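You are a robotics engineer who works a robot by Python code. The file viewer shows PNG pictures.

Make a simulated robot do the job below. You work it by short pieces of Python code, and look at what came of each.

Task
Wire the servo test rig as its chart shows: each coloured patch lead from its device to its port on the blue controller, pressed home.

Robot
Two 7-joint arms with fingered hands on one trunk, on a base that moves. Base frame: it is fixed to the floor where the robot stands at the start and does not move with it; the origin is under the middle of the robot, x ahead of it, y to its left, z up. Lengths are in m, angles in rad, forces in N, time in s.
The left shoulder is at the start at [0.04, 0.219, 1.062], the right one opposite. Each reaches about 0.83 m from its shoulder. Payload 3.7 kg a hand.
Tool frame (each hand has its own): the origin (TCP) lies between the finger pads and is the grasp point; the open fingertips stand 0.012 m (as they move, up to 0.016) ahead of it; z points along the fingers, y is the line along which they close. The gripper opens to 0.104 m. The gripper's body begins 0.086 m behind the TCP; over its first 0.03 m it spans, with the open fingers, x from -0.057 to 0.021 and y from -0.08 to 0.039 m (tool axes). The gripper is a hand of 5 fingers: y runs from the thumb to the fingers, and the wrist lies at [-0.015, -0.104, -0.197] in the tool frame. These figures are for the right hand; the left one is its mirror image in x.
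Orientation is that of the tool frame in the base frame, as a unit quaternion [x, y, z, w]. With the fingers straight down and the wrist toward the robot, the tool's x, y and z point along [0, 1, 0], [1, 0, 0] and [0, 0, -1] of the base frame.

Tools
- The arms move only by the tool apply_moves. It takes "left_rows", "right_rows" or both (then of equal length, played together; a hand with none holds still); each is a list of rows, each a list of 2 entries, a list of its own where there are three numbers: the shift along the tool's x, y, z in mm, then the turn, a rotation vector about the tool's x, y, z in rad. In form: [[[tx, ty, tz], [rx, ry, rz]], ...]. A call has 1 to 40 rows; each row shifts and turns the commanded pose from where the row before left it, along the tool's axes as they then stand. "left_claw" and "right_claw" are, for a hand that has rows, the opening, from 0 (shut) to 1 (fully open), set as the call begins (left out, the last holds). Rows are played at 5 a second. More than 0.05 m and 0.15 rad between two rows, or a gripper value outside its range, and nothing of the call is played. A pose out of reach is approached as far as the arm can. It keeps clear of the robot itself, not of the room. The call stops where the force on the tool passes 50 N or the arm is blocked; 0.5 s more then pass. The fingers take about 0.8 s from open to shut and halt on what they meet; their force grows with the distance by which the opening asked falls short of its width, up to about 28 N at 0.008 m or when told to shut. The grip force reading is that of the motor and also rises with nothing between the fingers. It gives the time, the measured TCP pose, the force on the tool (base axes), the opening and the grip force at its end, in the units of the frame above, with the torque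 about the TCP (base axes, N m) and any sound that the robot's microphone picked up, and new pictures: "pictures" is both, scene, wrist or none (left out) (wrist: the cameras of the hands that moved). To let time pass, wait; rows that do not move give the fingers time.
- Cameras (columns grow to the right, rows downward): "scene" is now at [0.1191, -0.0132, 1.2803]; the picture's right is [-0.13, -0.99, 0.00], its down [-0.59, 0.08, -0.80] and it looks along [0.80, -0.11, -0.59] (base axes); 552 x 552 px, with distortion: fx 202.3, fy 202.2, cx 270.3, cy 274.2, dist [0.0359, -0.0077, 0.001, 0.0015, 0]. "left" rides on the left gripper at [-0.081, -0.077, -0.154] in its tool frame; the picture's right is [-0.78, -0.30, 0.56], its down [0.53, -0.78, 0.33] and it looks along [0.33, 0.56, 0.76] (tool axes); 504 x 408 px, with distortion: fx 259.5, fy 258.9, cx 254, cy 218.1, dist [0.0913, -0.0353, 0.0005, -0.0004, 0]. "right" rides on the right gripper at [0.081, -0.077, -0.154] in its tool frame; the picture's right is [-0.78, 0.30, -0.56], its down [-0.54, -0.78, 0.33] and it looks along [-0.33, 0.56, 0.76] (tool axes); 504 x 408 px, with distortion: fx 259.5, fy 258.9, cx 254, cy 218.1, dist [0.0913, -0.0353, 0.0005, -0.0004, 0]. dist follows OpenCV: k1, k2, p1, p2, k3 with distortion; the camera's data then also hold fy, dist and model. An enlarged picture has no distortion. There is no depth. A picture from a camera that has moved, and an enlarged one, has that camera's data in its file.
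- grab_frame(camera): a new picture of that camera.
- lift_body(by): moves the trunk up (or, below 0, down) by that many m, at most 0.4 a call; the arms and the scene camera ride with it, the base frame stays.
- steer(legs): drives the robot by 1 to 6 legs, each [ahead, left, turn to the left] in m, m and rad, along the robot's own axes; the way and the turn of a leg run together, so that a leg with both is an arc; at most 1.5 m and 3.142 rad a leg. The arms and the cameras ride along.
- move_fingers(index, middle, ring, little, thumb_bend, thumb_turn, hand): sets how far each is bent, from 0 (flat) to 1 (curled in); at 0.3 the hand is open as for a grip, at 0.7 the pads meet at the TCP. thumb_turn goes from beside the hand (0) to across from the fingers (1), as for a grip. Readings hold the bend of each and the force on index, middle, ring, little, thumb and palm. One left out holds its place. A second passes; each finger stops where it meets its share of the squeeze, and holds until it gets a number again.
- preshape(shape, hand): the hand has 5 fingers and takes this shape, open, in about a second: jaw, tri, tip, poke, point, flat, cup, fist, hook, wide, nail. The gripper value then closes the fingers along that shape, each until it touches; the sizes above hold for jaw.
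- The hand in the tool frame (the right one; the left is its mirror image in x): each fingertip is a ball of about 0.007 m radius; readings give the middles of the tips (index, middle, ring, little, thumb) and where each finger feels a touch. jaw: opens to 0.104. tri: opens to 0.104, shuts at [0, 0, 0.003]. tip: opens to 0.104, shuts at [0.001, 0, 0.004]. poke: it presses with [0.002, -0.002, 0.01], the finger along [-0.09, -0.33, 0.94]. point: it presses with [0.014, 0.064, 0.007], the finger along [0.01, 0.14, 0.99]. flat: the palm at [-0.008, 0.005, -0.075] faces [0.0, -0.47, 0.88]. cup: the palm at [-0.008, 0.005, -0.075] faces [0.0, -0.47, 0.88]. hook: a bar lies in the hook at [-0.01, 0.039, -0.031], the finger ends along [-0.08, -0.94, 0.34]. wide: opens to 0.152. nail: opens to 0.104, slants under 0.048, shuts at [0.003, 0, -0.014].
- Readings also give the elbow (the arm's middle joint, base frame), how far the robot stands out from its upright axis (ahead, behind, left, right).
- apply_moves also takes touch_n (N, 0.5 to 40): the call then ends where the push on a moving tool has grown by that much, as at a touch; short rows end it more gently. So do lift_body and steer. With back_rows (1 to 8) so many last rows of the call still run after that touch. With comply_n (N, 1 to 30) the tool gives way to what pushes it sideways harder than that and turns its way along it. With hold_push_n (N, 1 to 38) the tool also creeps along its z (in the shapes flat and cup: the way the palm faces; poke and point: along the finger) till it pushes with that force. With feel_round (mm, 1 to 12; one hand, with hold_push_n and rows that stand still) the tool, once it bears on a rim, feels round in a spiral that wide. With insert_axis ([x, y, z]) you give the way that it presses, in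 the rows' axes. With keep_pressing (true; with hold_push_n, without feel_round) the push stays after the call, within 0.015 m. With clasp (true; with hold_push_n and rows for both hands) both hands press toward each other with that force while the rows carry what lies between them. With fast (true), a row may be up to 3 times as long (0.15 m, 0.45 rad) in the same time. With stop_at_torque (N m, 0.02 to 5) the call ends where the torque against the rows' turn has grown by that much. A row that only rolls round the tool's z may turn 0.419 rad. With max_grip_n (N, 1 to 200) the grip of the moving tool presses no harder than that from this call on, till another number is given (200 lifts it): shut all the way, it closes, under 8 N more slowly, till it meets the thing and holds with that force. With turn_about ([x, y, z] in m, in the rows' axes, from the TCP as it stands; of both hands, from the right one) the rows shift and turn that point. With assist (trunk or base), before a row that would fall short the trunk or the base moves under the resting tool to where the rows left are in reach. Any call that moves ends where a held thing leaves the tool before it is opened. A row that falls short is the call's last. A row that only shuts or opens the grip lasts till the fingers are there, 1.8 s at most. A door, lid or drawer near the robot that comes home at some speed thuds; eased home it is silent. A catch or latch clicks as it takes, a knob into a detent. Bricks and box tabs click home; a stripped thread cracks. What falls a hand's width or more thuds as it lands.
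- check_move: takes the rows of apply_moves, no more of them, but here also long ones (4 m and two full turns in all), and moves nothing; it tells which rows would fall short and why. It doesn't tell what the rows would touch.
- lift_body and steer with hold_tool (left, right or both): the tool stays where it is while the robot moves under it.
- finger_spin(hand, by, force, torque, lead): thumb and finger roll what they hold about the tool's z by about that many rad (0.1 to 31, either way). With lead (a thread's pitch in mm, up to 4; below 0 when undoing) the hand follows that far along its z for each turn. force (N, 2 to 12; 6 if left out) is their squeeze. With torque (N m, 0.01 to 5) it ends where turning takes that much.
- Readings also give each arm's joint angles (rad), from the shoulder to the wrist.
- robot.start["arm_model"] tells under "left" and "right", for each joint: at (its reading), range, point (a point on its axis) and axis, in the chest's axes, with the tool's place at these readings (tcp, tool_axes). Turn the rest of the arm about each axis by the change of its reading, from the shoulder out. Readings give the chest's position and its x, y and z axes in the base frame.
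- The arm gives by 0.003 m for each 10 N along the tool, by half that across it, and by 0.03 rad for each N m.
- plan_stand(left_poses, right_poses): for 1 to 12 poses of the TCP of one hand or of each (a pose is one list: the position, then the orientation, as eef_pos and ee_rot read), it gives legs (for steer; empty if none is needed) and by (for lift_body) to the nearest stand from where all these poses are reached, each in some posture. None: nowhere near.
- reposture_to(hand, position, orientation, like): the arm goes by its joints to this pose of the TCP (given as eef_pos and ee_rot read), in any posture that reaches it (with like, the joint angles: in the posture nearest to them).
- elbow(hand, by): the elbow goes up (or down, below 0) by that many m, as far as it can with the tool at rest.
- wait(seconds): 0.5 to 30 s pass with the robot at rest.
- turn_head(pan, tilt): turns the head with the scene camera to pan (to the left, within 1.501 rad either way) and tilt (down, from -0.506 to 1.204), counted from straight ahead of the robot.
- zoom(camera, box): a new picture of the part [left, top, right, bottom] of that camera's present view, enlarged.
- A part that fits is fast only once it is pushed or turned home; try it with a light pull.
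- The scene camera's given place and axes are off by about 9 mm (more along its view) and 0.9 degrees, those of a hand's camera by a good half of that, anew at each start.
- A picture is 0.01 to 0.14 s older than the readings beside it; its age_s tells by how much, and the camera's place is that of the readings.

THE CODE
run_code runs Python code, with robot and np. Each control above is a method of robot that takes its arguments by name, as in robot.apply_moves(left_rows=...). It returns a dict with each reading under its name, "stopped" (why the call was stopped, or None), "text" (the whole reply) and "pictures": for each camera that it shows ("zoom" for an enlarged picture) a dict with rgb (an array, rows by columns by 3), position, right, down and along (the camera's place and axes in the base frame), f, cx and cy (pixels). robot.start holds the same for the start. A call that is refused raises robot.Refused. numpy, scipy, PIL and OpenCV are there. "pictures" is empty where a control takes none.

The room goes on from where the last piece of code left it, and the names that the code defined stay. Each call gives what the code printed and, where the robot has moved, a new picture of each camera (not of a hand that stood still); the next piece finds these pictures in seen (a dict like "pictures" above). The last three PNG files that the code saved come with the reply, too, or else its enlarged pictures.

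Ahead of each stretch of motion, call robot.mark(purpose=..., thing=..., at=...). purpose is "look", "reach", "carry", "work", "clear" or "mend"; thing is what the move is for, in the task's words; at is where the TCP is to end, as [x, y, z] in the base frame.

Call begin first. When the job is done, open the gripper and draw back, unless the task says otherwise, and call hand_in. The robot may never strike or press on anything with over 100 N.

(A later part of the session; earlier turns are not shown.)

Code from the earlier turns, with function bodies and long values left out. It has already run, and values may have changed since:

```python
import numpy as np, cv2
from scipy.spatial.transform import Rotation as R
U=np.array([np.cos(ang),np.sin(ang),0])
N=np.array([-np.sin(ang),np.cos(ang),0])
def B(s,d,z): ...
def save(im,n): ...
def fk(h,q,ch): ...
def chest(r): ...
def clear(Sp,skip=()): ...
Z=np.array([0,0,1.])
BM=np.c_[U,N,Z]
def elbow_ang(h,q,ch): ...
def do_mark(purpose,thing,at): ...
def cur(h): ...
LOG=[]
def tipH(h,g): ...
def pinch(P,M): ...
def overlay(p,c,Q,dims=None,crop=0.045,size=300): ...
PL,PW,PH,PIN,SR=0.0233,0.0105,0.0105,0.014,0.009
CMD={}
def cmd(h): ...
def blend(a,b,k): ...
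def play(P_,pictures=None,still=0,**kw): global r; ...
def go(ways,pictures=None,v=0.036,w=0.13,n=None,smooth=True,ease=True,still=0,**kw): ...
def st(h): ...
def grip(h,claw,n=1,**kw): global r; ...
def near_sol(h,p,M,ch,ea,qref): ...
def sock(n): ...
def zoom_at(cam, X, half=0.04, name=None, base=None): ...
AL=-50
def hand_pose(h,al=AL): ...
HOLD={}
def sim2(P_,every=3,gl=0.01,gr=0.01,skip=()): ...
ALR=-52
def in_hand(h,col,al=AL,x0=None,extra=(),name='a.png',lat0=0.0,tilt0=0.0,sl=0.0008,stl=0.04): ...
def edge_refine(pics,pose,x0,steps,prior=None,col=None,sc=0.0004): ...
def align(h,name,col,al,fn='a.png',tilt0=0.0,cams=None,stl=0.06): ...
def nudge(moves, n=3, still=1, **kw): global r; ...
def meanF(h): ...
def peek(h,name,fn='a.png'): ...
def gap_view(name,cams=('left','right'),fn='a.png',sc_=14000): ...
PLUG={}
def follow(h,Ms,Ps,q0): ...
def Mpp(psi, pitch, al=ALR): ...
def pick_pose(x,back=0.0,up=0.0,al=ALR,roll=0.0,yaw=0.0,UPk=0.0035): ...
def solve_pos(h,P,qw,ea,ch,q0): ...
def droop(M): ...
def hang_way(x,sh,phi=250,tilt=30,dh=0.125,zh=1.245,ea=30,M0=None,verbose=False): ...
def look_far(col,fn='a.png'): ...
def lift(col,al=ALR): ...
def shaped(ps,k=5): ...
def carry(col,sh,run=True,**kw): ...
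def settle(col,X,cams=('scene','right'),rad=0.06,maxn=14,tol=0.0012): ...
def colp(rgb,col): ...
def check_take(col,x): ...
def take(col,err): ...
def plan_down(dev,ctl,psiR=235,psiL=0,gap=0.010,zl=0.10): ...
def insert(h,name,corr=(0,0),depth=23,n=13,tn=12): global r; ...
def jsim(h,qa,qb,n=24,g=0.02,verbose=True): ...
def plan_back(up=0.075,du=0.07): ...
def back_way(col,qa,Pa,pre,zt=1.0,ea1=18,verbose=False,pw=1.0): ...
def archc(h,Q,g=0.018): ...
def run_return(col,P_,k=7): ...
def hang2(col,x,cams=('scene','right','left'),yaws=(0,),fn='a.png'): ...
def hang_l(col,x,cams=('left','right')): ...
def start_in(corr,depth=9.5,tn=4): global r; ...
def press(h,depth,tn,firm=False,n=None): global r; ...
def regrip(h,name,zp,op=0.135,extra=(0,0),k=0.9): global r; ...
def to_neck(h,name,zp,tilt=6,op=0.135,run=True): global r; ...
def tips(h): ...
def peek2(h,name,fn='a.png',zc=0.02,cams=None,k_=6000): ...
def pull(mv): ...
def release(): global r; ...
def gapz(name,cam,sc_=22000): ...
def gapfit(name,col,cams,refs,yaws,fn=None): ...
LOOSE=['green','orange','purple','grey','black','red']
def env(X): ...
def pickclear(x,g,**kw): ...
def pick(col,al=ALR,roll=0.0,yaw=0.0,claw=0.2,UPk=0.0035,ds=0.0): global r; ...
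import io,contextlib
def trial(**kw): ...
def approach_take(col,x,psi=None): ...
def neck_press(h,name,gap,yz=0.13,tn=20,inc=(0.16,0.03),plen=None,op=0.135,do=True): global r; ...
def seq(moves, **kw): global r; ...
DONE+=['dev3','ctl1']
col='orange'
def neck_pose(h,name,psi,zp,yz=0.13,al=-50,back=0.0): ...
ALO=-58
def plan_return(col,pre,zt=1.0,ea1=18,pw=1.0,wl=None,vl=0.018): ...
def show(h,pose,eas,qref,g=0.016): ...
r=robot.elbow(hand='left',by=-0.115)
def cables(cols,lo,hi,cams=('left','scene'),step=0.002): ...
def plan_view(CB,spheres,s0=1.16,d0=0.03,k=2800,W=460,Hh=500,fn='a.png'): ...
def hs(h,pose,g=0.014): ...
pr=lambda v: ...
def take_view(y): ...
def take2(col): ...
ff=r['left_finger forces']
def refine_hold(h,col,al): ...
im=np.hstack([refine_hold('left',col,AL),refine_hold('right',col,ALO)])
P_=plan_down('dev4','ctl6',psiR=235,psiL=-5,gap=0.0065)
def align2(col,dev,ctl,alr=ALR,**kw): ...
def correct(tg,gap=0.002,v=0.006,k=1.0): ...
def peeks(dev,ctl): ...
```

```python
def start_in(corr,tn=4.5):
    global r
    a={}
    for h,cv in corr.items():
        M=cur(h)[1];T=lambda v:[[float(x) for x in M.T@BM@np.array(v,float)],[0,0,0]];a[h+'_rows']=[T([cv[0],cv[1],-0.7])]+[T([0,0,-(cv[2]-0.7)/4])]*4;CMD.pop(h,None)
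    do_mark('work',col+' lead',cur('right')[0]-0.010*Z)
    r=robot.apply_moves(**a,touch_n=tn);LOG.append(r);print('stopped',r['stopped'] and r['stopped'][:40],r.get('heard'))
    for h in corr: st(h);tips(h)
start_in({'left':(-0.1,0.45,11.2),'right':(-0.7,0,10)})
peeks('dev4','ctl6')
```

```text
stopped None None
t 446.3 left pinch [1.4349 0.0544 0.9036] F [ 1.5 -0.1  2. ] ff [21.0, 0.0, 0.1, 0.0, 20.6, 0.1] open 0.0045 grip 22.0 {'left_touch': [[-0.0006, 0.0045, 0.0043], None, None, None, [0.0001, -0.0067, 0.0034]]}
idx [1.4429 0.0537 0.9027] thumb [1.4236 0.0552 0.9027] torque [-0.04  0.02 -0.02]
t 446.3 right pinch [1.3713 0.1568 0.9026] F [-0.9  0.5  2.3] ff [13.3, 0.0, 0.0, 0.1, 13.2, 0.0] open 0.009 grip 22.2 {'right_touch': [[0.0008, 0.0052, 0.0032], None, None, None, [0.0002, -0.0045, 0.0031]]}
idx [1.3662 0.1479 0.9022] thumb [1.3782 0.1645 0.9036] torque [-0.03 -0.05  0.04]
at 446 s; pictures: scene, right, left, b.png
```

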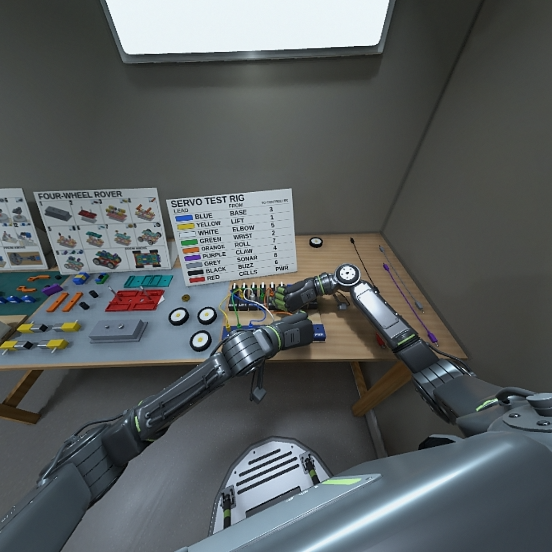

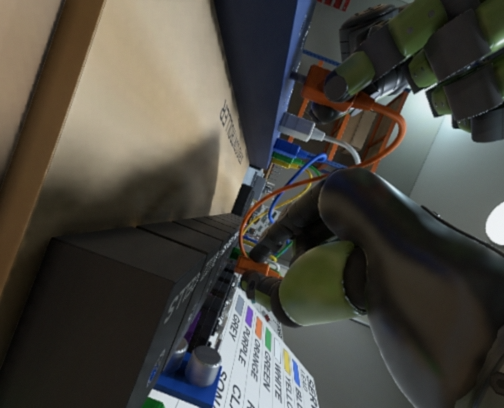

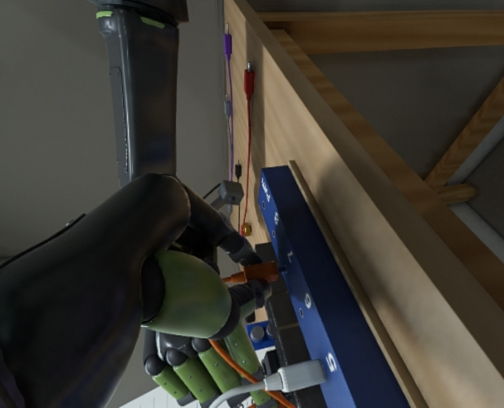

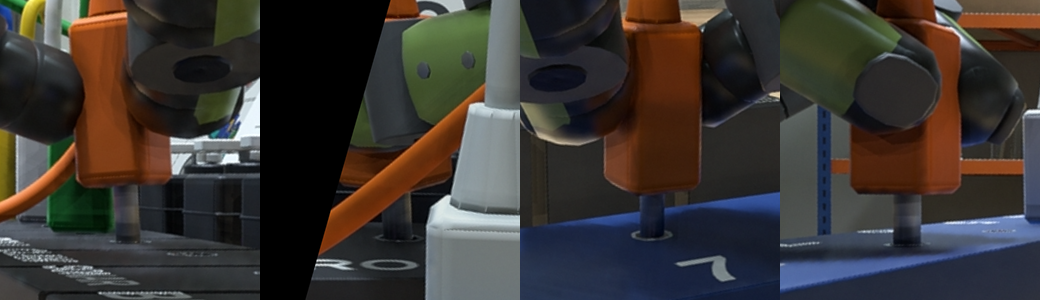

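```python
def to_neck2(name,gap,psi=235,plen=None,op=0.135,al=-53,extra=(0,0,0)):
    CMD.pop('right',None);p,M=cur('right');zp=0.880+gap+(plen or PL)+0.0078
    tgt=neck_pose('right',name,psi,zp,yz=0.13,al=al);tgt=(tgt[0]+BM@np.array(extra)/1000,tgt[1])
    do_mark('work',col+' lead',tgt[0]-(gap+0.002)*Z)
    s0=(p+0.002*Z,M);ps=[(p,M),(p+0.001*Z,M),s0]+[blend(s0,tgt,t) for t in(0.3,0.65,1.0)];P_={'right':ps};sim2(P_,gl=0.008,gr=0.015)
    play(P_,right_claw=op);st('right');tips('right');peek2('right',name)
to_neck2('dev4',0.0078)
```

```text
right 5 rows; end q [ 0.46  0.56 -0.29  1.5   1.73 -1.39 -2.27] elbow 39 min|q6| 1.26 {'table': (0.0189, 47, 0), 'ctl': (0.042, 21, 0), 'dev': (0.0152, 12, 0), 'servo': (0.0059, 0, 0), 'plugs': (0.0161, 12, 3)}
between arms (0.025, 1, 22, 0)
t 449.0 right pinch [1.3687 0.1619 0.9174] F [0.2 1.4 1.1] ff [0.0, 0.0, 0.0, 0.1, 0.0, 0.1] open 0.0112 grip 0.0 {}
idx [1.3601 0.1502 0.9182] thumb [1.3776 0.1738 0.915 ] torque [-0.03  0.04 -0.03]
at 449 s; pictures: scene, right, a.png
```

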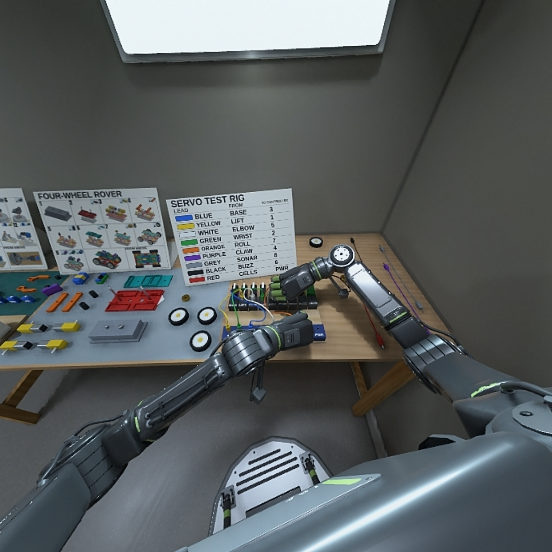

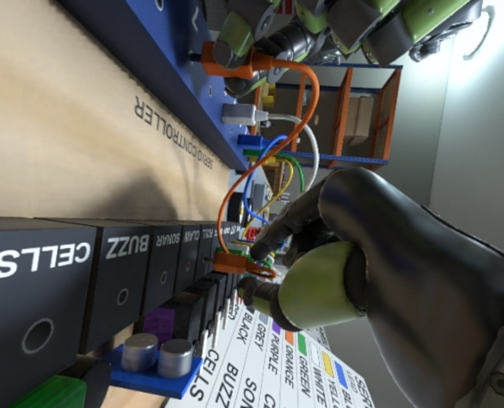

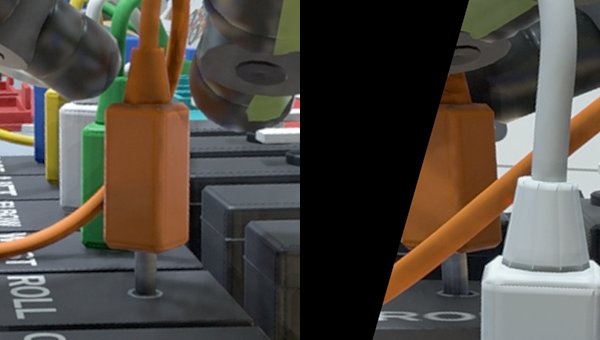

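```python
def neck_push(name,gap,tn=19,pre=(0,0,0)):
    seq({'right':[pre,[0,0,0],[0,0,0]]},right_claw=0.0,max_grip_n=22);st('right');tips('right')
    a=peek2('right',name,None,cams=('right',));ff=r['right_finger forces']
    if min(ff[0],ff[4])<2: save(a,'a.png');print('no hold');return None,a
    dp=1000*gap+14;nudge({'right':[2.2,-0.6,-dp]},n=9,still=0,touch_n=tn);sr=r.get('heard');print('heard',sr);st('right');tips('right')
    return sr,np.hstack([a,peek2('right',name,None,cams=('right',))])
sr,a=neck_push('dev4',0.0075,pre=(-0.3,-0.5,0))
if sr=='snap':
    press('left',19,14);tips('left')
save(np.hstack([a,peek2('left','ctl6',None)]),'a.png')
```

```text
t 450.5 right pinch [1.3664 0.1611 0.9182] F [-0.8 -0.4  1.5] ff [18.2, 0.0, 0.1, 0.0, 17.5, 0.0] open 0.0 grip 20.0 {'right_mean force': [-0.01, -0.02, 1.15], 'right_touch': [[0.0019, 0.0037, 0.0042], None, None, None, [0.0007, -0.0033, 0.004]]}
idx [1.3607 0.1554 0.917 ] thumb [1.3709 0.1686 0.9185] torque [ 0.01 -0.01  0.01]
STOPPED stopped in row 9 (right hand): the force on the tool changed by as much as was asked; the commanded 
heard snap
t 453.0 right pinch [1.3637 0.1631 0.9097] F [-6.3  3.4  2.3] ff [20.2, 0.1, 0.0, 0.0, 16.0, 0.0] open 0.0 grip 22.0 {'right_touch': [[0.0031, 0.0024, -0.0007], None, None, None, [0.0008, -0.0011, -0.0025]], 'heard': 'snap'}
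idx [1.3617 0.1596 0.9081] thumb [1.364  0.1639 0.9137] torque [-0.04  0.03  0.  ]
stopped stopped in row 8 (left hand): the force  heard snap
t 455.4 left pinch [1.4332 0.0537 0.8951] F [-0.4 -0.5  4.4] ff [21.1, 0.0, 0.0, 0.0, 21.8, 0.0] open 0.0045 grip 22.6 {'left_touch': [[-0.002, 0.0054, 0.0032], None, None, None, [0.0, -0.0064, 0.003]], 'heard': 'snap'}
idx [1.4412 0.053  0.8943] thumb [1.4221 0.0539 0.895 ] torque [-0.04 -0.02 -0.03]
at 455 s; pictures: scene, right, left, a.png
```

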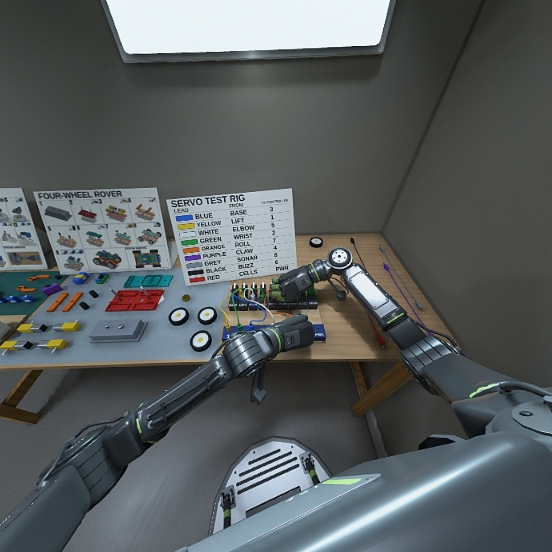

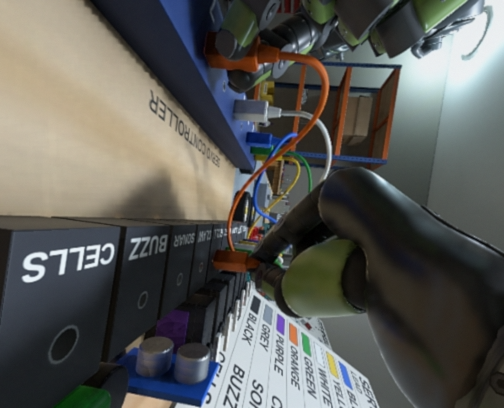

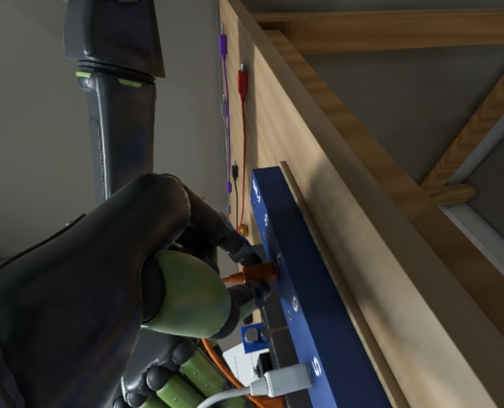

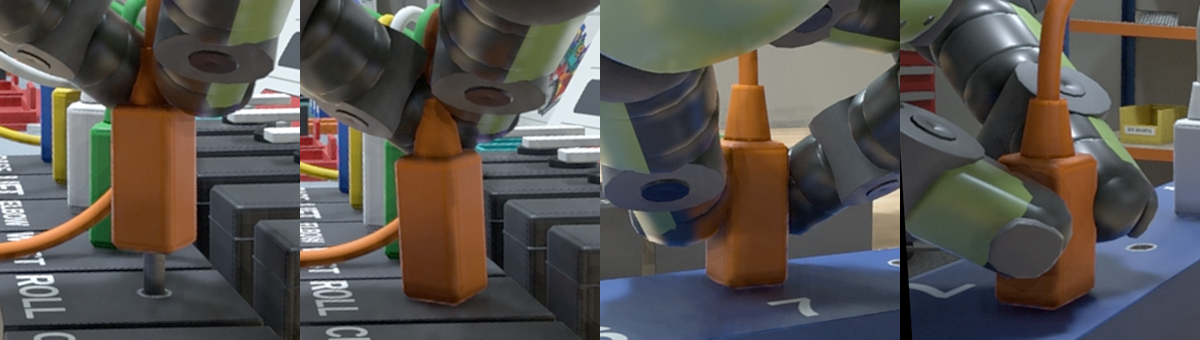

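```python
do_mark('work',col+' lead',cur('left')[0]+0.002*Z)
seq({'left':[[0,0,3.5]]*2+[[0,0,0]]*3,'right':[[0,0,0]]*5},right_claw=0.16)
print(np.round(meanF('left'),1),r.get('heard'));st('left');st('right')
save(np.hstack([gapz('dev4','right'),gapz('ctl6','left'),gapz('ctl6','right')]),'a.png')
```

```text
[-0.2 -0.4 -1. ] None
t 457.1 left pinch [1.4337 0.0549 0.8992] F [ 0.6 -1.1 -0.6] ff [20.4, 0.0, 0.0, 0.0, 21.2, 0.0] open 0.0041 grip 22.0 {'left_mean force': [-0.41, -0.18, -1.01], 'left_touch': [[-0.0013, 0.0045, 0.0042], None, None, None, [-0.0019, -0.007, 0.0033]]}
t 457.1 right pinch [1.3641 0.164  0.9083] F [-1.4  0.5  0.3] ff [0.1, 0.1, 0.0, 0.1, 0.0, 0.0] open 0.0201 grip 0.0 {'right_mean force': [0.07, -0.04, 0.1]}
at 457 s; pictures: scene, right, left, a.png
```

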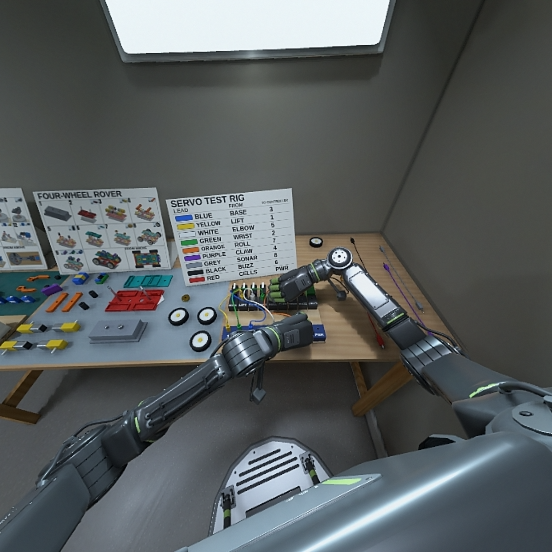

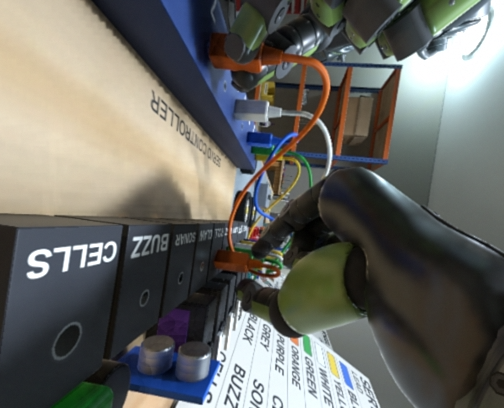

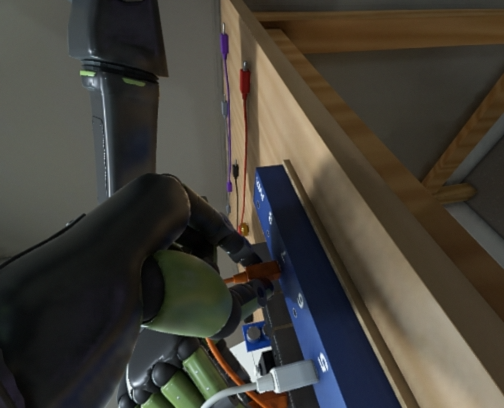

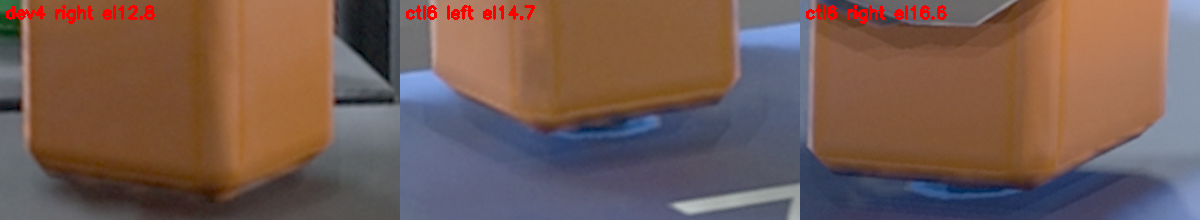

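```python
seq({'left':[[0,0,2.0]]+[[0,0,0]]*3});F_=meanF('left');print(np.round(F_,1),r.get('heard'));a=gapz('ctl6','left')
nudge({'left':[0,0,-19]},n=7,still=0,touch_n=13);print(r.get('heard'));st('left');b=gapz('ctl6','left')
save(np.hstack([a,b,gapz('ctl4','left')]),'a.png')
```

```text
[-1.3 -0.7 -1.2] None
STOPPED stopped in row 7 (left hand): the force on the tool changed by as much as was asked; the commanded p
None
t 460.2 left pinch [1.4345 0.0537 0.8955] F [-0.8 -0.1  2.6] ff [21.0, 0.0, 0.0, 0.0, 21.2, 0.0] open 0.0038 grip 22.2 {'left_touch': [[-0.0013, 0.0043, 0.0042], None, None, None, [-0.0003, -0.0073, 0.0032]]}
at 460 s; pictures: scene, left, a.png
```

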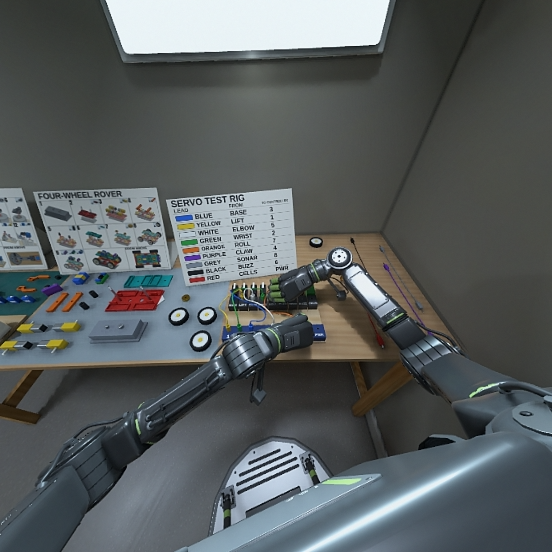

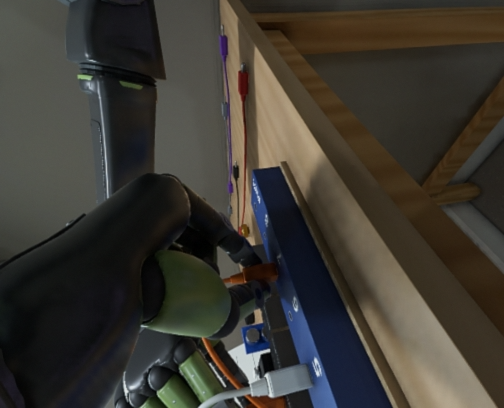

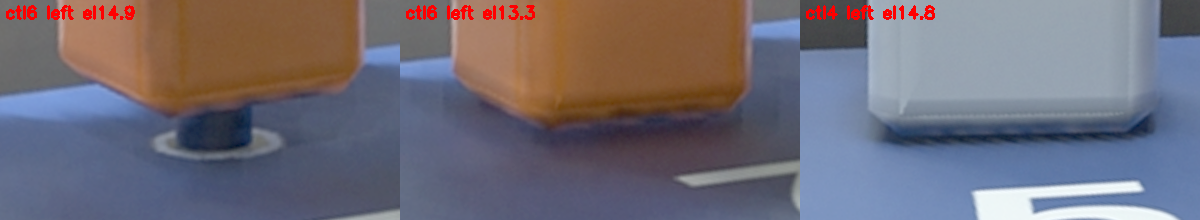

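```python
ims=[]
seq({'left':[[0,0,3.5],[0,0,3.5],[0,0,2.0],[0,0,1.5]]+[[0,0,0]]*3});print(np.round(meanF('left'),1),r.get('heard'));st('left');ims.append(gapz('ctl6','left'))
if meanF('left')[2]>-2.8:
    seq({'left':[[0,0,2.0]]+[[0,0,0]]*3});print(np.round(meanF('left'),1),r.get('heard'));st('left');ims.append(gapz('ctl6','left'))
save(np.hstack(ims),'a.png')
```

```text
[-0.9 -0.3 -0.3] None
t 462.0 left pinch [1.4335 0.0532 0.9048] F [-0.5  0.8 -0.5] ff [20.5, 0.0, 0.0, 0.0, 21.4, 0.0] open 0.0038 grip 22.7 {'left_mean force': [-0.91, 0.33, -0.32], 'left_touch': [[-0.001, 0.004, 0.0039], None, None, None, [-0.0009, -0.0067, 0.0032]]}
[-0.1  0.4  0.2] None
t 463.4 left pinch [1.4333 0.053  0.905 ] F [-0.7  0.4 -0.2] ff [20.5, 0.1, 0.1, 0.0, 21.2, 0.1] open 0.0038 grip 22.2 {'left_mean force': [0.21, 0.36, 0.19], 'left_touch': [[-0.0011, 0.004, 0.0038], None, None, None, [-0.0008, -0.0072, 0.0024]]}
at 463 s; pictures: scene, left, a.png
```

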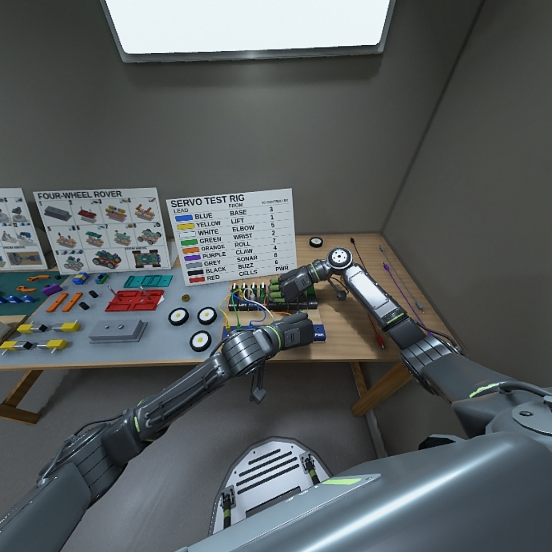

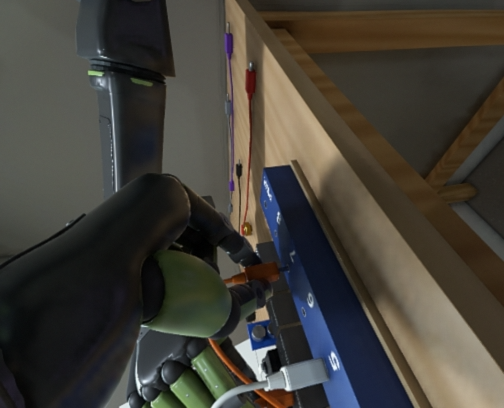

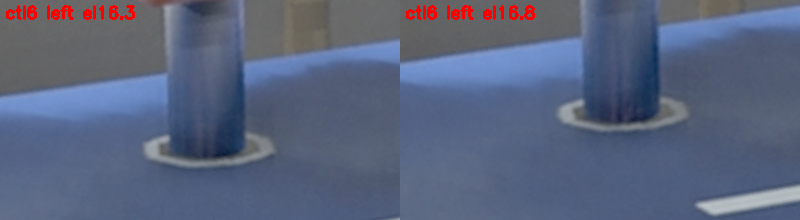

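```python
do_mark('mend',col+' lead',cur('left')[0]-0.009*Z)
def gapm(name,cam):
    return gap_view(name,cams=(cam,),fn=None,sc_=12000)
ims=[gapm('ctl6','left')]
nudge({'left':[0,0,-12]},n=8,still=0,touch_n=4);print(r.get('heard'));st('left');ims.append(gapm('ctl6','left'))
save(np.hstack(ims),'a.png')
```

```text
STOPPED stopped in row 7 (left hand): the force on the tool changed by as much as was asked; the commanded p
None
t 465.2 left pinch [1.4327 0.0545 0.9017] F [0.8 0.3 1.7] ff [21.3, 0.1, 0.1, 0.0, 20.8, 0.0] open 0.0038 grip 22.1 {'left_touch': [[-0.0008, 0.0038, 0.0039], None, None, None, [0.0001, -0.0073, 0.0025]]}
at 465 s; pictures: scene, left, a.png
```

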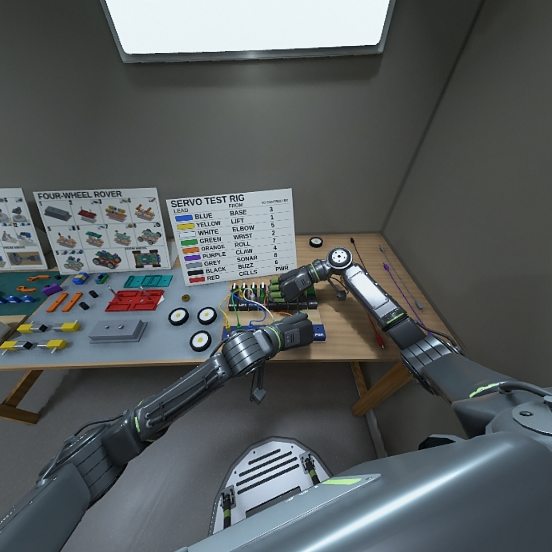

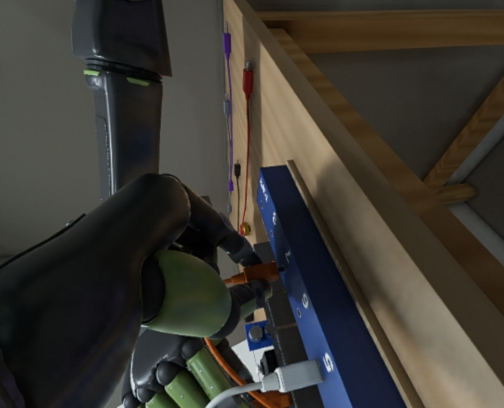

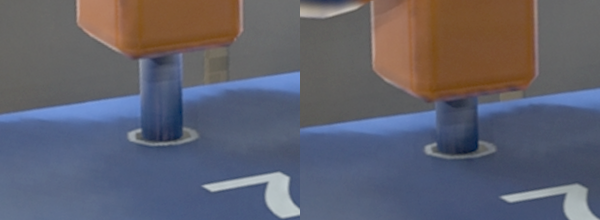

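```python
ims=[]
for dz in(4.5,2.5,2.5,2.5,2.5):
    seq({'left':[[0,0,-dz/2]]*2+[[0,0,0]]*2});p,M=cur('left');print(dz,np.round(meanF('left'),1),r.get('heard'),'z %.4f'%p[2],np.round(BM.T@r['left_torque'],2));ims.append(gapm('ctl6','left')[:,30:270])
    if r.get('heard'): break
save(np.hstack(ims),'a.png')
```

```text
4.5 [0.4 0.2 5.8] None z 0.9021 [-0.   -0.03  0.  ]
2.5 [-0.1  0.2  7.8] None z 0.9018 [ 0.04  0.01 -0.03]
2.5 [-0.5 -0.3  9.6] None z 0.9001 [0.02 0.01 0.  ]
2.5 [-0.6 -0.2  8.7] None z 0.8969 [0.02 0.04 0.02]
2.5 [-1.3 -1.4 13.3] None z 0.8961 [ 0.03 -0.02  0.04]
at 470 s; pictures: scene, left, a.png
```

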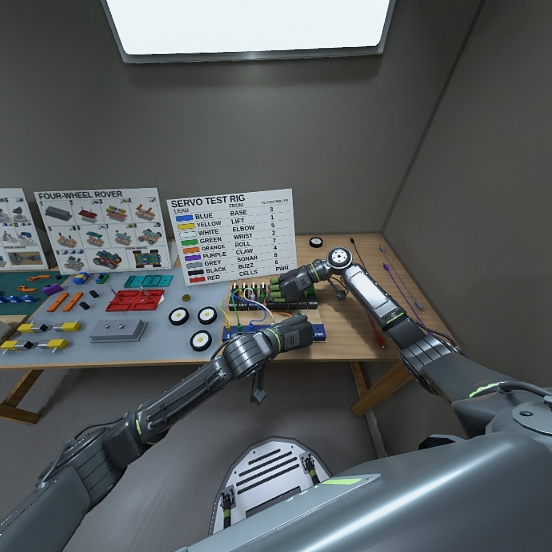

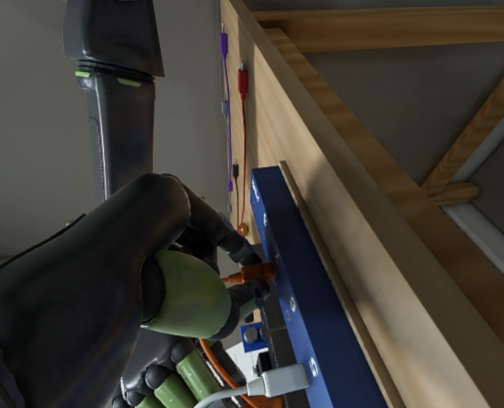

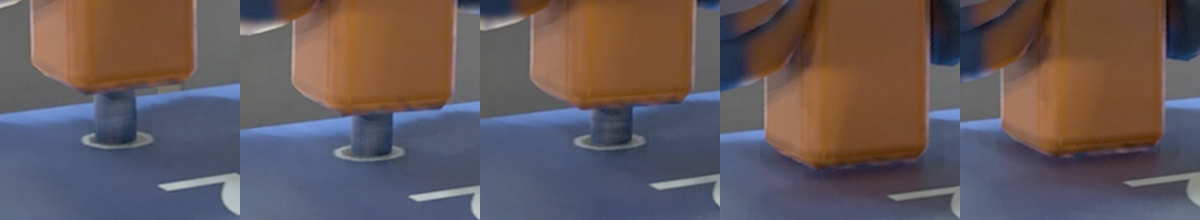

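```python
ims=[]
for dz in(8,2,1.5,1.5,1.5,1.5,1.5):
    seq({'left':[[0,0,dz/2]]*2+[[0,0,0]]*2});p,M=cur('left');F_=meanF('left');print(dz,np.round(F_,1),r.get('heard'),'z %.4f'%p[2],np.round(BM.T@r['left_torque'],2));ims.append(gapm('ctl6','left')[:,60:240])
    if F_[2]<-3.5: break
save(np.hstack(ims),'a.png')
```

```text
8 [0.3 1.1 3.4] None z 0.8975 [0.02 0.03 0.  ]
2 [-0.9 -0.4  0.4] None z 0.8978 [ 0.    0.01 -0.01]
1.5 [-0.9 -0.  -0.2] None z 0.8988 [-0.02  0.03 -0.03]
1.5 [-1.4 -0.6  0.1] None z 0.8992 [0.   0.06 0.  ]
1.5 [-1.6 -0.7 -1.3] None z 0.9014 [-0.01  0.06  0.02]
1.5 [-1.1 -0.7 -0.9] None z 0.9038 [-0.05  0.03  0.01]
1.5 [-0.9 -0.2  0.3] None z 0.9060 [ 0.01 -0.    0.01]
at 477 s; pictures: scene, left, a.png
```

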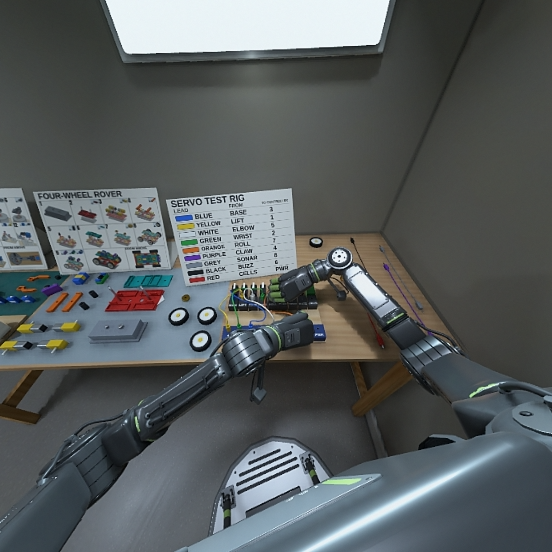

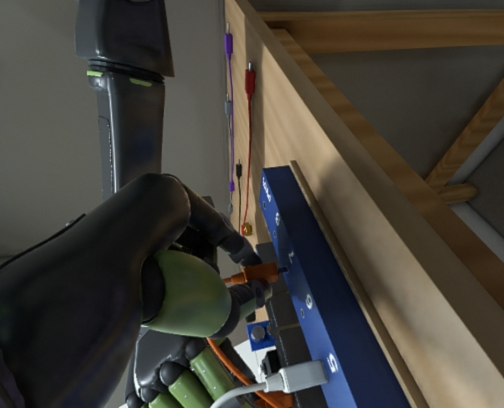

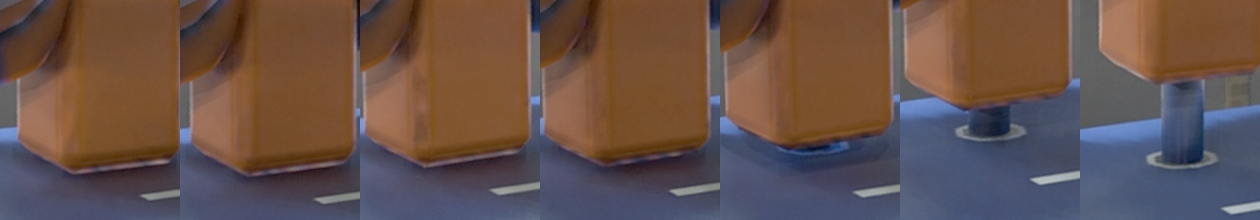

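```python
seq({'left':[[-0.15,0,3.1]]*3+[[0,0,0]]});print(r.get('heard'));st('left')
a=align('left','ctl6',col,AL,None)
save(np.vstack([a[:, :800],np.pad(peek('left','ctl6',None),((0,0),(0,280),(0,0)))]),'a.png')
```

```text
pop
t 478.1 left pinch [1.4327 0.0555 0.9112] F [ 0.9 -0.7  0.7] ff [21.2, 0.1, 0.0, 0.0, 21.0, 0.0] open 0.0031 grip 22.2 {'left_touch': [[-0.0012, 0.004, 0.0042], None, None, None, [-0.0014, -0.0064, 0.0037]], 'heard': 'pop'}
left ctl6 [('left', [-1.7, -0.4], 1.25), ('right', [0.1, 1.0], 0.96)] hand mm [ 3.4 -1.4  2.5] deg [ 0.3 -0.4 -2.8] sc 86 | tip-socket mm [0.1 0.3 2. ] axis [ 0.024 -0.007]
at 478 s; pictures: scene, left, a.png
```

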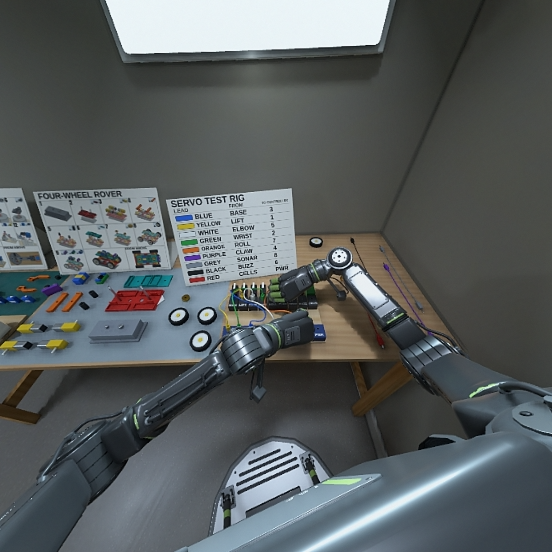

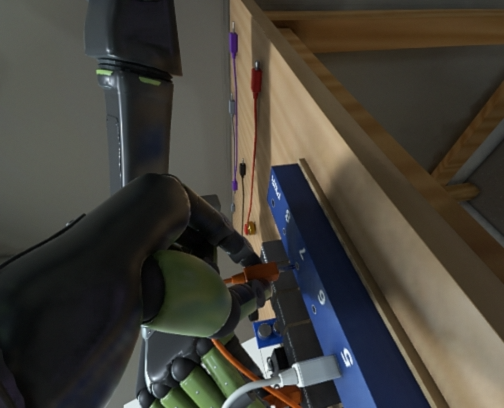

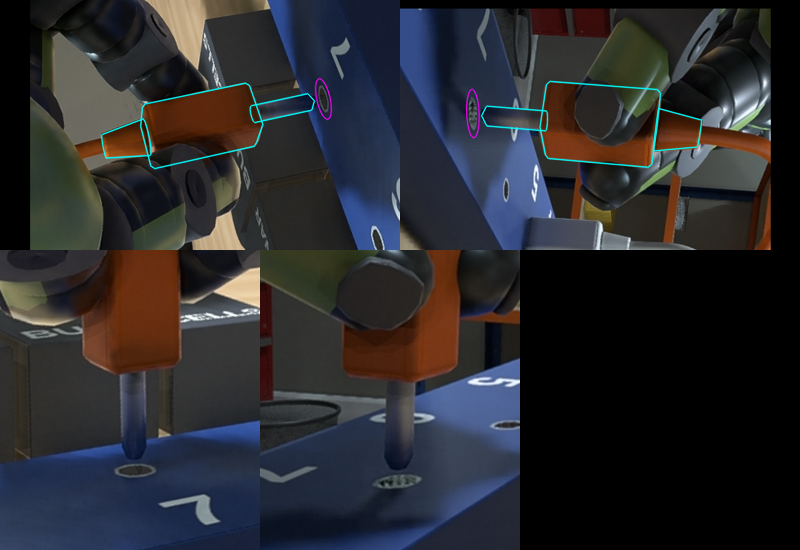

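```python
do_mark('work',col+' lead',cur('left')[0]-0.016*Z)
seq({'left':[[0,-0.2,-1.5]]+[[0,0,-2.4]]*11},touch_n=14);sr=r.get('heard');print('heard',sr);st('left');ims=[gapm('ctl6','left')[:,60:240]]
if sr=='snap':
    F0=r['left_contact_force'][2]
    for dz in(max(0.6*F0,1.5),1.5,1.5,1.5,1.5):
        seq({'left':[[0,0,dz/2]]*2+[[0,0,0]]*2});p,M=cur('left');F_=meanF('left');print(round(dz,1),np.round(F_,1),r.get('heard'),'z %.4f'%p[2],np.round(BM.T@r['left_torque'],2));ims.append(gapm('ctl6','left')[:,60:240])
        if F_[2]<-0.9: break
save(np.hstack(ims),'a.png')
```

```text
STOPPED stopped in row 12 (left hand): the force on the tool changed by as much as was asked; the commanded 
heard snap
t 481.4 left pinch [1.4342 0.054  0.8953] F [-0.1  1.3  4.2] ff [22.1, 0.0, 0.0, 0.0, 21.7, 0.0] open 0.0041 grip 22.0 {'left_touch': [[-0.0011, 0.0044, 0.0042], None, None, None, [0.0001, -0.0063, 0.0026]], 'heard': 'snap'}
2.5 [2.4 1.2 0.2] None z 0.8979 [ 0.04 -0.02  0.  ]
1.5 [1.8 0.4 0.1] None z 0.8986 [ 0.02 -0.02 -0.01]
1.5 [ 1.2  1.4 -0.3] None z 0.8990 [0.02 0.04 0.  ]
1.5 [-0.8 -0.1 -1.3] None z 0.9067 [ 0.02  0.03 -0.03]
at 486 s; pictures: scene, left, a.png
```

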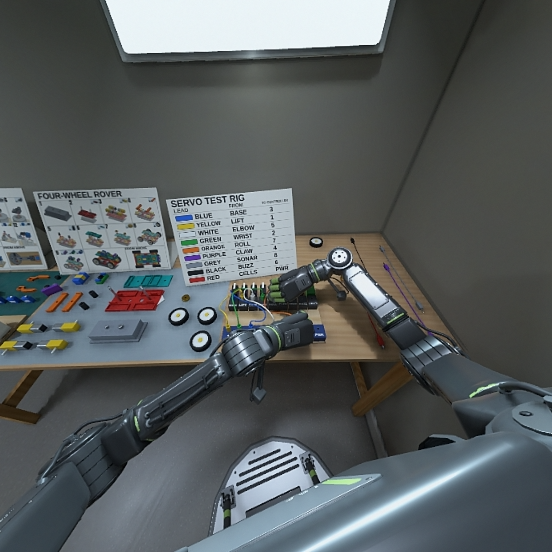

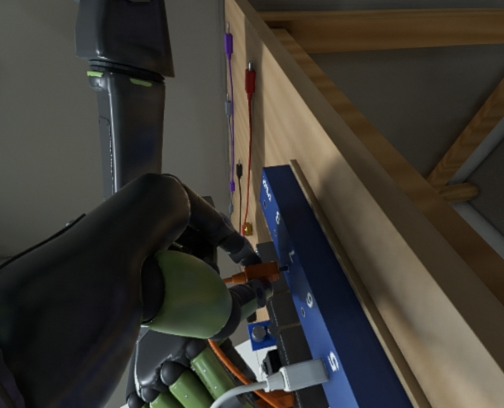

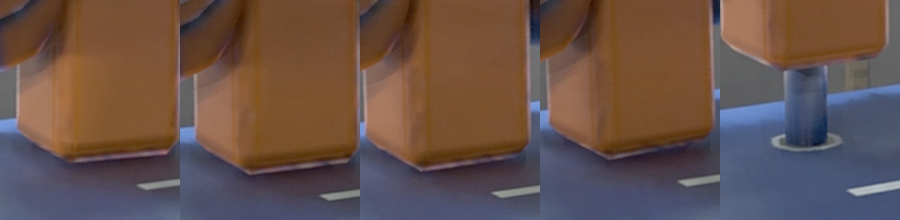

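```python
do_mark('mend',col+' lead',cur('left')[0]-0.009*Z)
seq({'left':[[0,0,-2.4]]*9},touch_n=14);print('heard',r.get('heard'));st('left');ims=[gapm('ctl6','left')[:,40:260]]
def steady_pull(h,name,Fp=2.5,n=9,step=1.0):
    F0=float(np.mean([r[h+'_contact_force'][2]]));z0=cur(h)[0][2]
    seq({h:[[0,0,step]]*n},touch_n=max(F0,0)+Fp);print('F0 %.1f'%F0,'stopped',r['stopped'] and r['stopped'][:22],'heard',r.get('heard'),'rose %.1f'%(1000*(cur(h)[0][2]-z0)));st(h)
    return gapm(name,h)[:,40:260]
ims.append(steady_pull('left','ctl6',n=9))
save(np.hstack(ims),'a.png')
```

```text
STOPPED stopped in row 9 (left hand): the force on the tool changed by as much as was asked; the commanded p
heard None
t 487.9 left pinch [1.4349 0.0539 0.8956] F [-0.6  0.1 -1. ] ff [21.2, 0.0, 0.0, 0.0, 22.3, 0.0] open 0.0039 grip 21.8 {'left_touch': [[-0.0011, 0.0046, 0.0041], None, None, None, [-0.0013, -0.0071, 0.004]]}
STOPPED stopped in row 9 (left hand): the force on the tool changed by as much as was asked; the commanded p
F0 -1.0 stopped stopped in row 9 (left heard pop rose 9.7
t 491.3 left pinch [1.4329 0.0549 0.9053] F [-1.4 -0.7  0.4] ff [21.4, 0.1, 0.1, 0.0, 21.6, 0.0] open 0.004 grip 21.5 {'left_touch': [[-0.0013, 0.0041, 0.0039], None, None, None, [-0.0015, -0.0073, 0.003]], 'heard': 'pop'}
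at 491 s; pictures: scene, a.png
```

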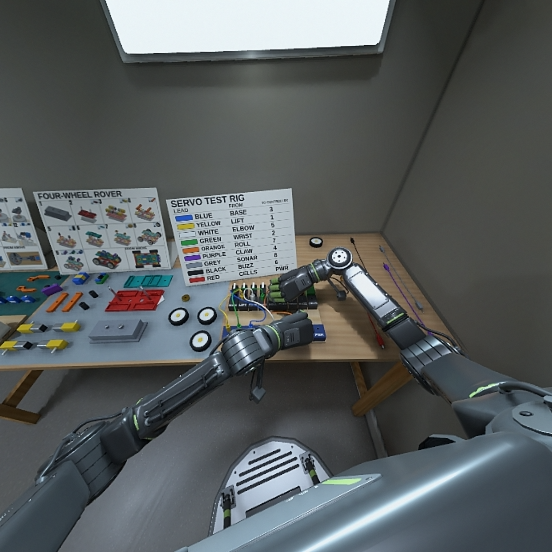

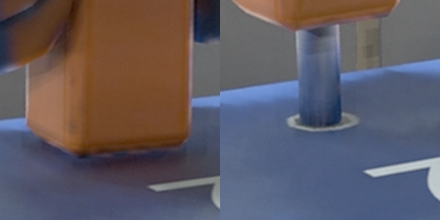

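```python
do_mark('work',col+' lead',cur('left')[0]-0.009*Z)
seq({'left':[[0,0,-2.4]]*9},touch_n=14);sr=r.get('heard');print('heard',sr);st('left');a=gapz('ctl6','left')
if sr=='snap':
    do_mark('clear',col+' lead',cur('left')[0]);grip('left',0.16,n=2);st('left');print(r.get('heard'))
save(np.hstack([a,gapz('ctl6','left'),gapz('ctl6','right')]),'a.png')
print([(x['time'],x.get('heard')) for x in LOG if x.get('heard')])
q=zoom_at('scene',B(1.37,0.11,0.92),0.13);save(cv2.resize(q['rgb'],(600,600)),'b.png')
```

```text
STOPPED stopped in row 9 (left hand): the force on the tool changed by as much as was asked; the commanded p
heard snap
t 493.5 left pinch [1.435  0.0556 0.8957] F [-1.8 -1.2  0.5] ff [21.0, 0.1, 0.0, 0.0, 22.3, 0.1] open 0.004 grip 22.2 {'left_touch': [[-0.0008, 0.0042, 0.0042], None, None, None, [-0.001, -0.0072, 0.0024]], 'heard': 'snap'}
t 495.6 left pinch [1.4337 0.0547 0.8976] F [0.  0.6 0.4] ff [0.0, 0.0, 0.0, 0.0, 0.0, 0.0] open 0.0167 grip 0.1 {'left_mean force': [-0.24, -0.19, -0.24]}
None
[(159.6, 'snap'), (168.5, 'snap'), (225.7, 'snap'), (229.1, 'snap'), (296.3, 'snap'), (298.2, 'snap'), (362.9, 'snap'), (364.7, 'snap'), (453.0, 'snap'), (455.4, 'snap'), (478.1, 'pop'), (481.4, 'snap'), (491.3, 'pop'), (493.5, 'snap')]
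at 496 s; pictures: scene, left, a.png, b.png
```

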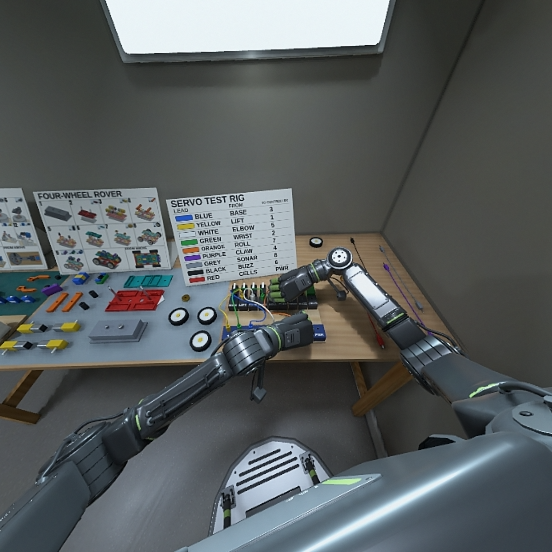

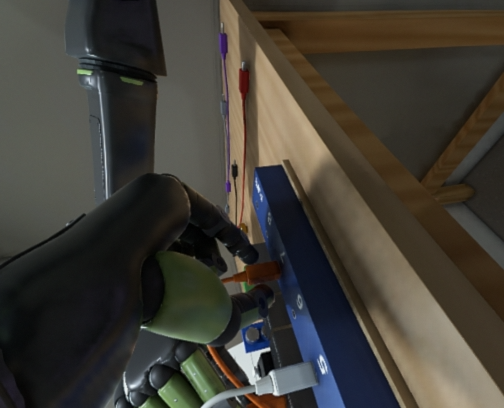

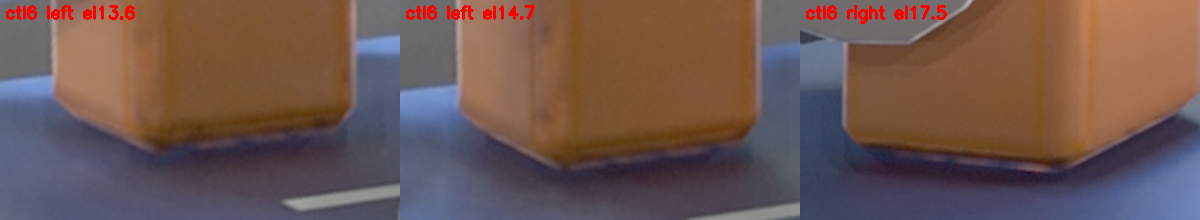

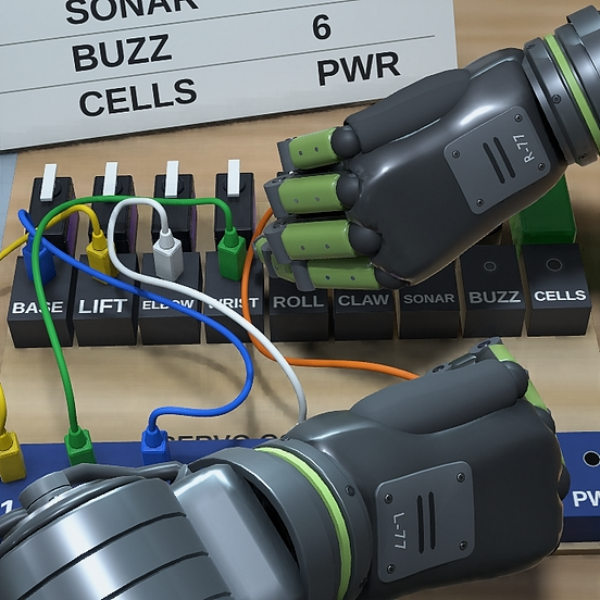

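```python
DONE+=['dev4','ctl6'];prev='orange';LOOSE.remove('orange');col='purple';x=PLUG[col];CMD.clear();ch=chest(r)
print(pickclear(x,0.018))
pre=pick_pose(x,0.03,0.015)
show('right',pre,(0,10,20,30),np.array([0,0,0,0,-0.2,-1.4,2.2]))
def trial(**kw):
    f=io.StringIO()
    with contextlib.redirect_stdout(f): P_,Q=plan_return(col,pre,**kw)
    ch=chest(r);print(kw,[l for l in f.getvalue().split('\n') if l.startswith('right')][0],'max elbow %.0f'%max(elbow_ang('right',q,ch) for q in Q['right']));return P_,Q
for kw in(dict(pw=1.0),dict(pw=0.85),dict(pw=0.7)): trial(**kw)
```

```text
{'table': (0.003, 0)}
0 [ 0.43  0.27  0.53  1.46 -0.47 -1.2   1.48] elb z 0.952 margin 0.68 torso 0.070 {'table': (0.0395, 0), 'wall': (0.0332, 18)}
10 [ 0.38  0.37  0.41  1.46 -0.39 -1.25  1.6 ] elb z 0.955 margin 0.76 torso 0.087 {'table': (0.0395, 0), 'wall': (0.0332, 18)}
20 [ 0.34  0.48  0.3   1.46 -0.29 -1.29  1.72] elb z 0.963 margin 0.72 torso 0.104 {'table': (0.0395, 0), 'wall': (0.0332, 18)}
30 [ 0.3   0.59  0.18  1.46 -0.2  -1.32  1.84] elb z 0.976 margin 0.69 torso 0.120 {'table': (0.0396, 0), 'wall': (0.0333, 18)}
{'pw': 1.0} right 35 rows; end q [ 0.37  0.38  0.4   1.47 -0.38 -1.26  1.61] elbow 11 min|q6| 1.07 {'table': (0.0396, 0, 35), 'dev': (0.0194, 0, 0), 'servo': (0.0038, 0, 0), 'plugs': (0.0048, 0, 0), 'wall': (0.0042, 61, 17)} max elbow 58
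{'pw': 0.85} right 35 rows; end q [ 0.42  0.28  0.51  1.47 -0.46 -1.21  1.5 ] elbow 1 min|q6| 1.12 {'table': (0.0396, 0, 35), 'dev': (0.0194, 0, 0), 'servo': (0.0038, 0, 0), 'plugs': (0.0048, 0, 0), 'wall': (0.0123, 61, 15)} max elbow 56
{'pw': 0.7} right 36 rows; end q [ 0.48  0.19  0.63  1.47 -0.54 -1.16  1.39] elbow -8 min|q6| 1.16 {'table': (0.0396, 0, 36), 'dev': (0.0194, 0, 0), 'servo': (0.0038, 0, 0), 'plugs': (0.0048, 0, 0), 'wall': (0.0192, 61, 14)} max elbow 56
at 496 s; pictures: none, as the robot has not moved
```

```python
FS=(0.2,0.4,0.58,0.74,0.9)
def back_way(col,qa,Pa,pre,zt=1.0,ea1=18,verbose=False,pw=1.0):
    ch=chest(r);qp=near_sol('right',*pre,ch,ea1,np.array([0,0,0,0,-0.2,-1.4,2.2]));Pb=pre[0]+pre[1]@[0,0,0.003];ea0=elbow_ang('right',qa,ch);o=[];q=qa
    for t,f,fd,z in zip((0.15,0.33,0.5,0.67,0.85),FS,(0.25,0.48,0.66,0.8,0.92),(zt-0.01,zt,zt,zt-0.01,0.955)):
        dv=Pb-Pa;P=Pa+U*(dv@U)*f+N*(dv@N)*fd;P[2]=z;qw=qa[4:]+(qp[4:]-qa[4:])*t;qw[0]=qa[4]+(qp[4]-qa[4])*t**pw
        q=solve_pos('right',P,qw,ea0+(ea1-ea0)*t,ch,q);o.append(pinch(P,fk('right',q,ch)[1]))
    return o+[pre],qp
for FS in((0.08,0.18,0.33,0.55,0.82),(0.03,0.08,0.2,0.45,0.78)):
    for kw in(dict(pw=1.0),dict(pw=0.85)): P_,Q=trial(**kw)
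```

```text
{'pw': 1.0} right 35 rows; end q [ 0.38  0.37  0.42  1.47 -0.39 -1.26  1.6 ] elbow 10 min|q6| 1.17 {'table': (0.0396, 0, 35), 'dev': (0.0194, 0, 0), 'servo': (0.0038, 0, 0), 'plugs': (0.0048, 0, 0), 'wall': (0.0324, 18, 35)} max elbow 50
{'pw': 0.85} right 35 rows; end q [ 0.43  0.28  0.52  1.47 -0.47 -1.21  1.49] elbow 1 min|q6| 1.21 {'table': (0.0396, 0, 35), 'dev': (0.0194, 0, 0), 'servo': (0.0038, 0, 0), 'plugs': (0.0048, 0, 0), 'wall': (0.0323, 18, 35)} max elbow 50
{'pw': 1.0} right 35 rows; end q [ 0.38  0.36  0.42  1.47 -0.39 -1.25  1.59] elbow 9 min|q6| 1.20 {'table': (0.0396, 0, 35), 'dev': (0.0194, 0, 0), 'servo': (0.0038, 0, 0), 'plugs': (0.0048, 0, 0), 'wall': (0.0324, 18, 35)} max elbow 48
{'pw': 0.85} right 35 rows; end q [ 0.43  0.28  0.52  1.47 -0.47 -1.21  1.49] elbow 1 min|q6| 1.21 {'table': (0.0396, 0, 35), 'dev': (0.0194, 0, 0), 'servo': (0.0038, 0, 0), 'plugs': (0.0048, 0, 0), 'wall': (0.0323, 18, 35)} max elbow 48
at 496 s; pictures: none, as the robot has not moved
```

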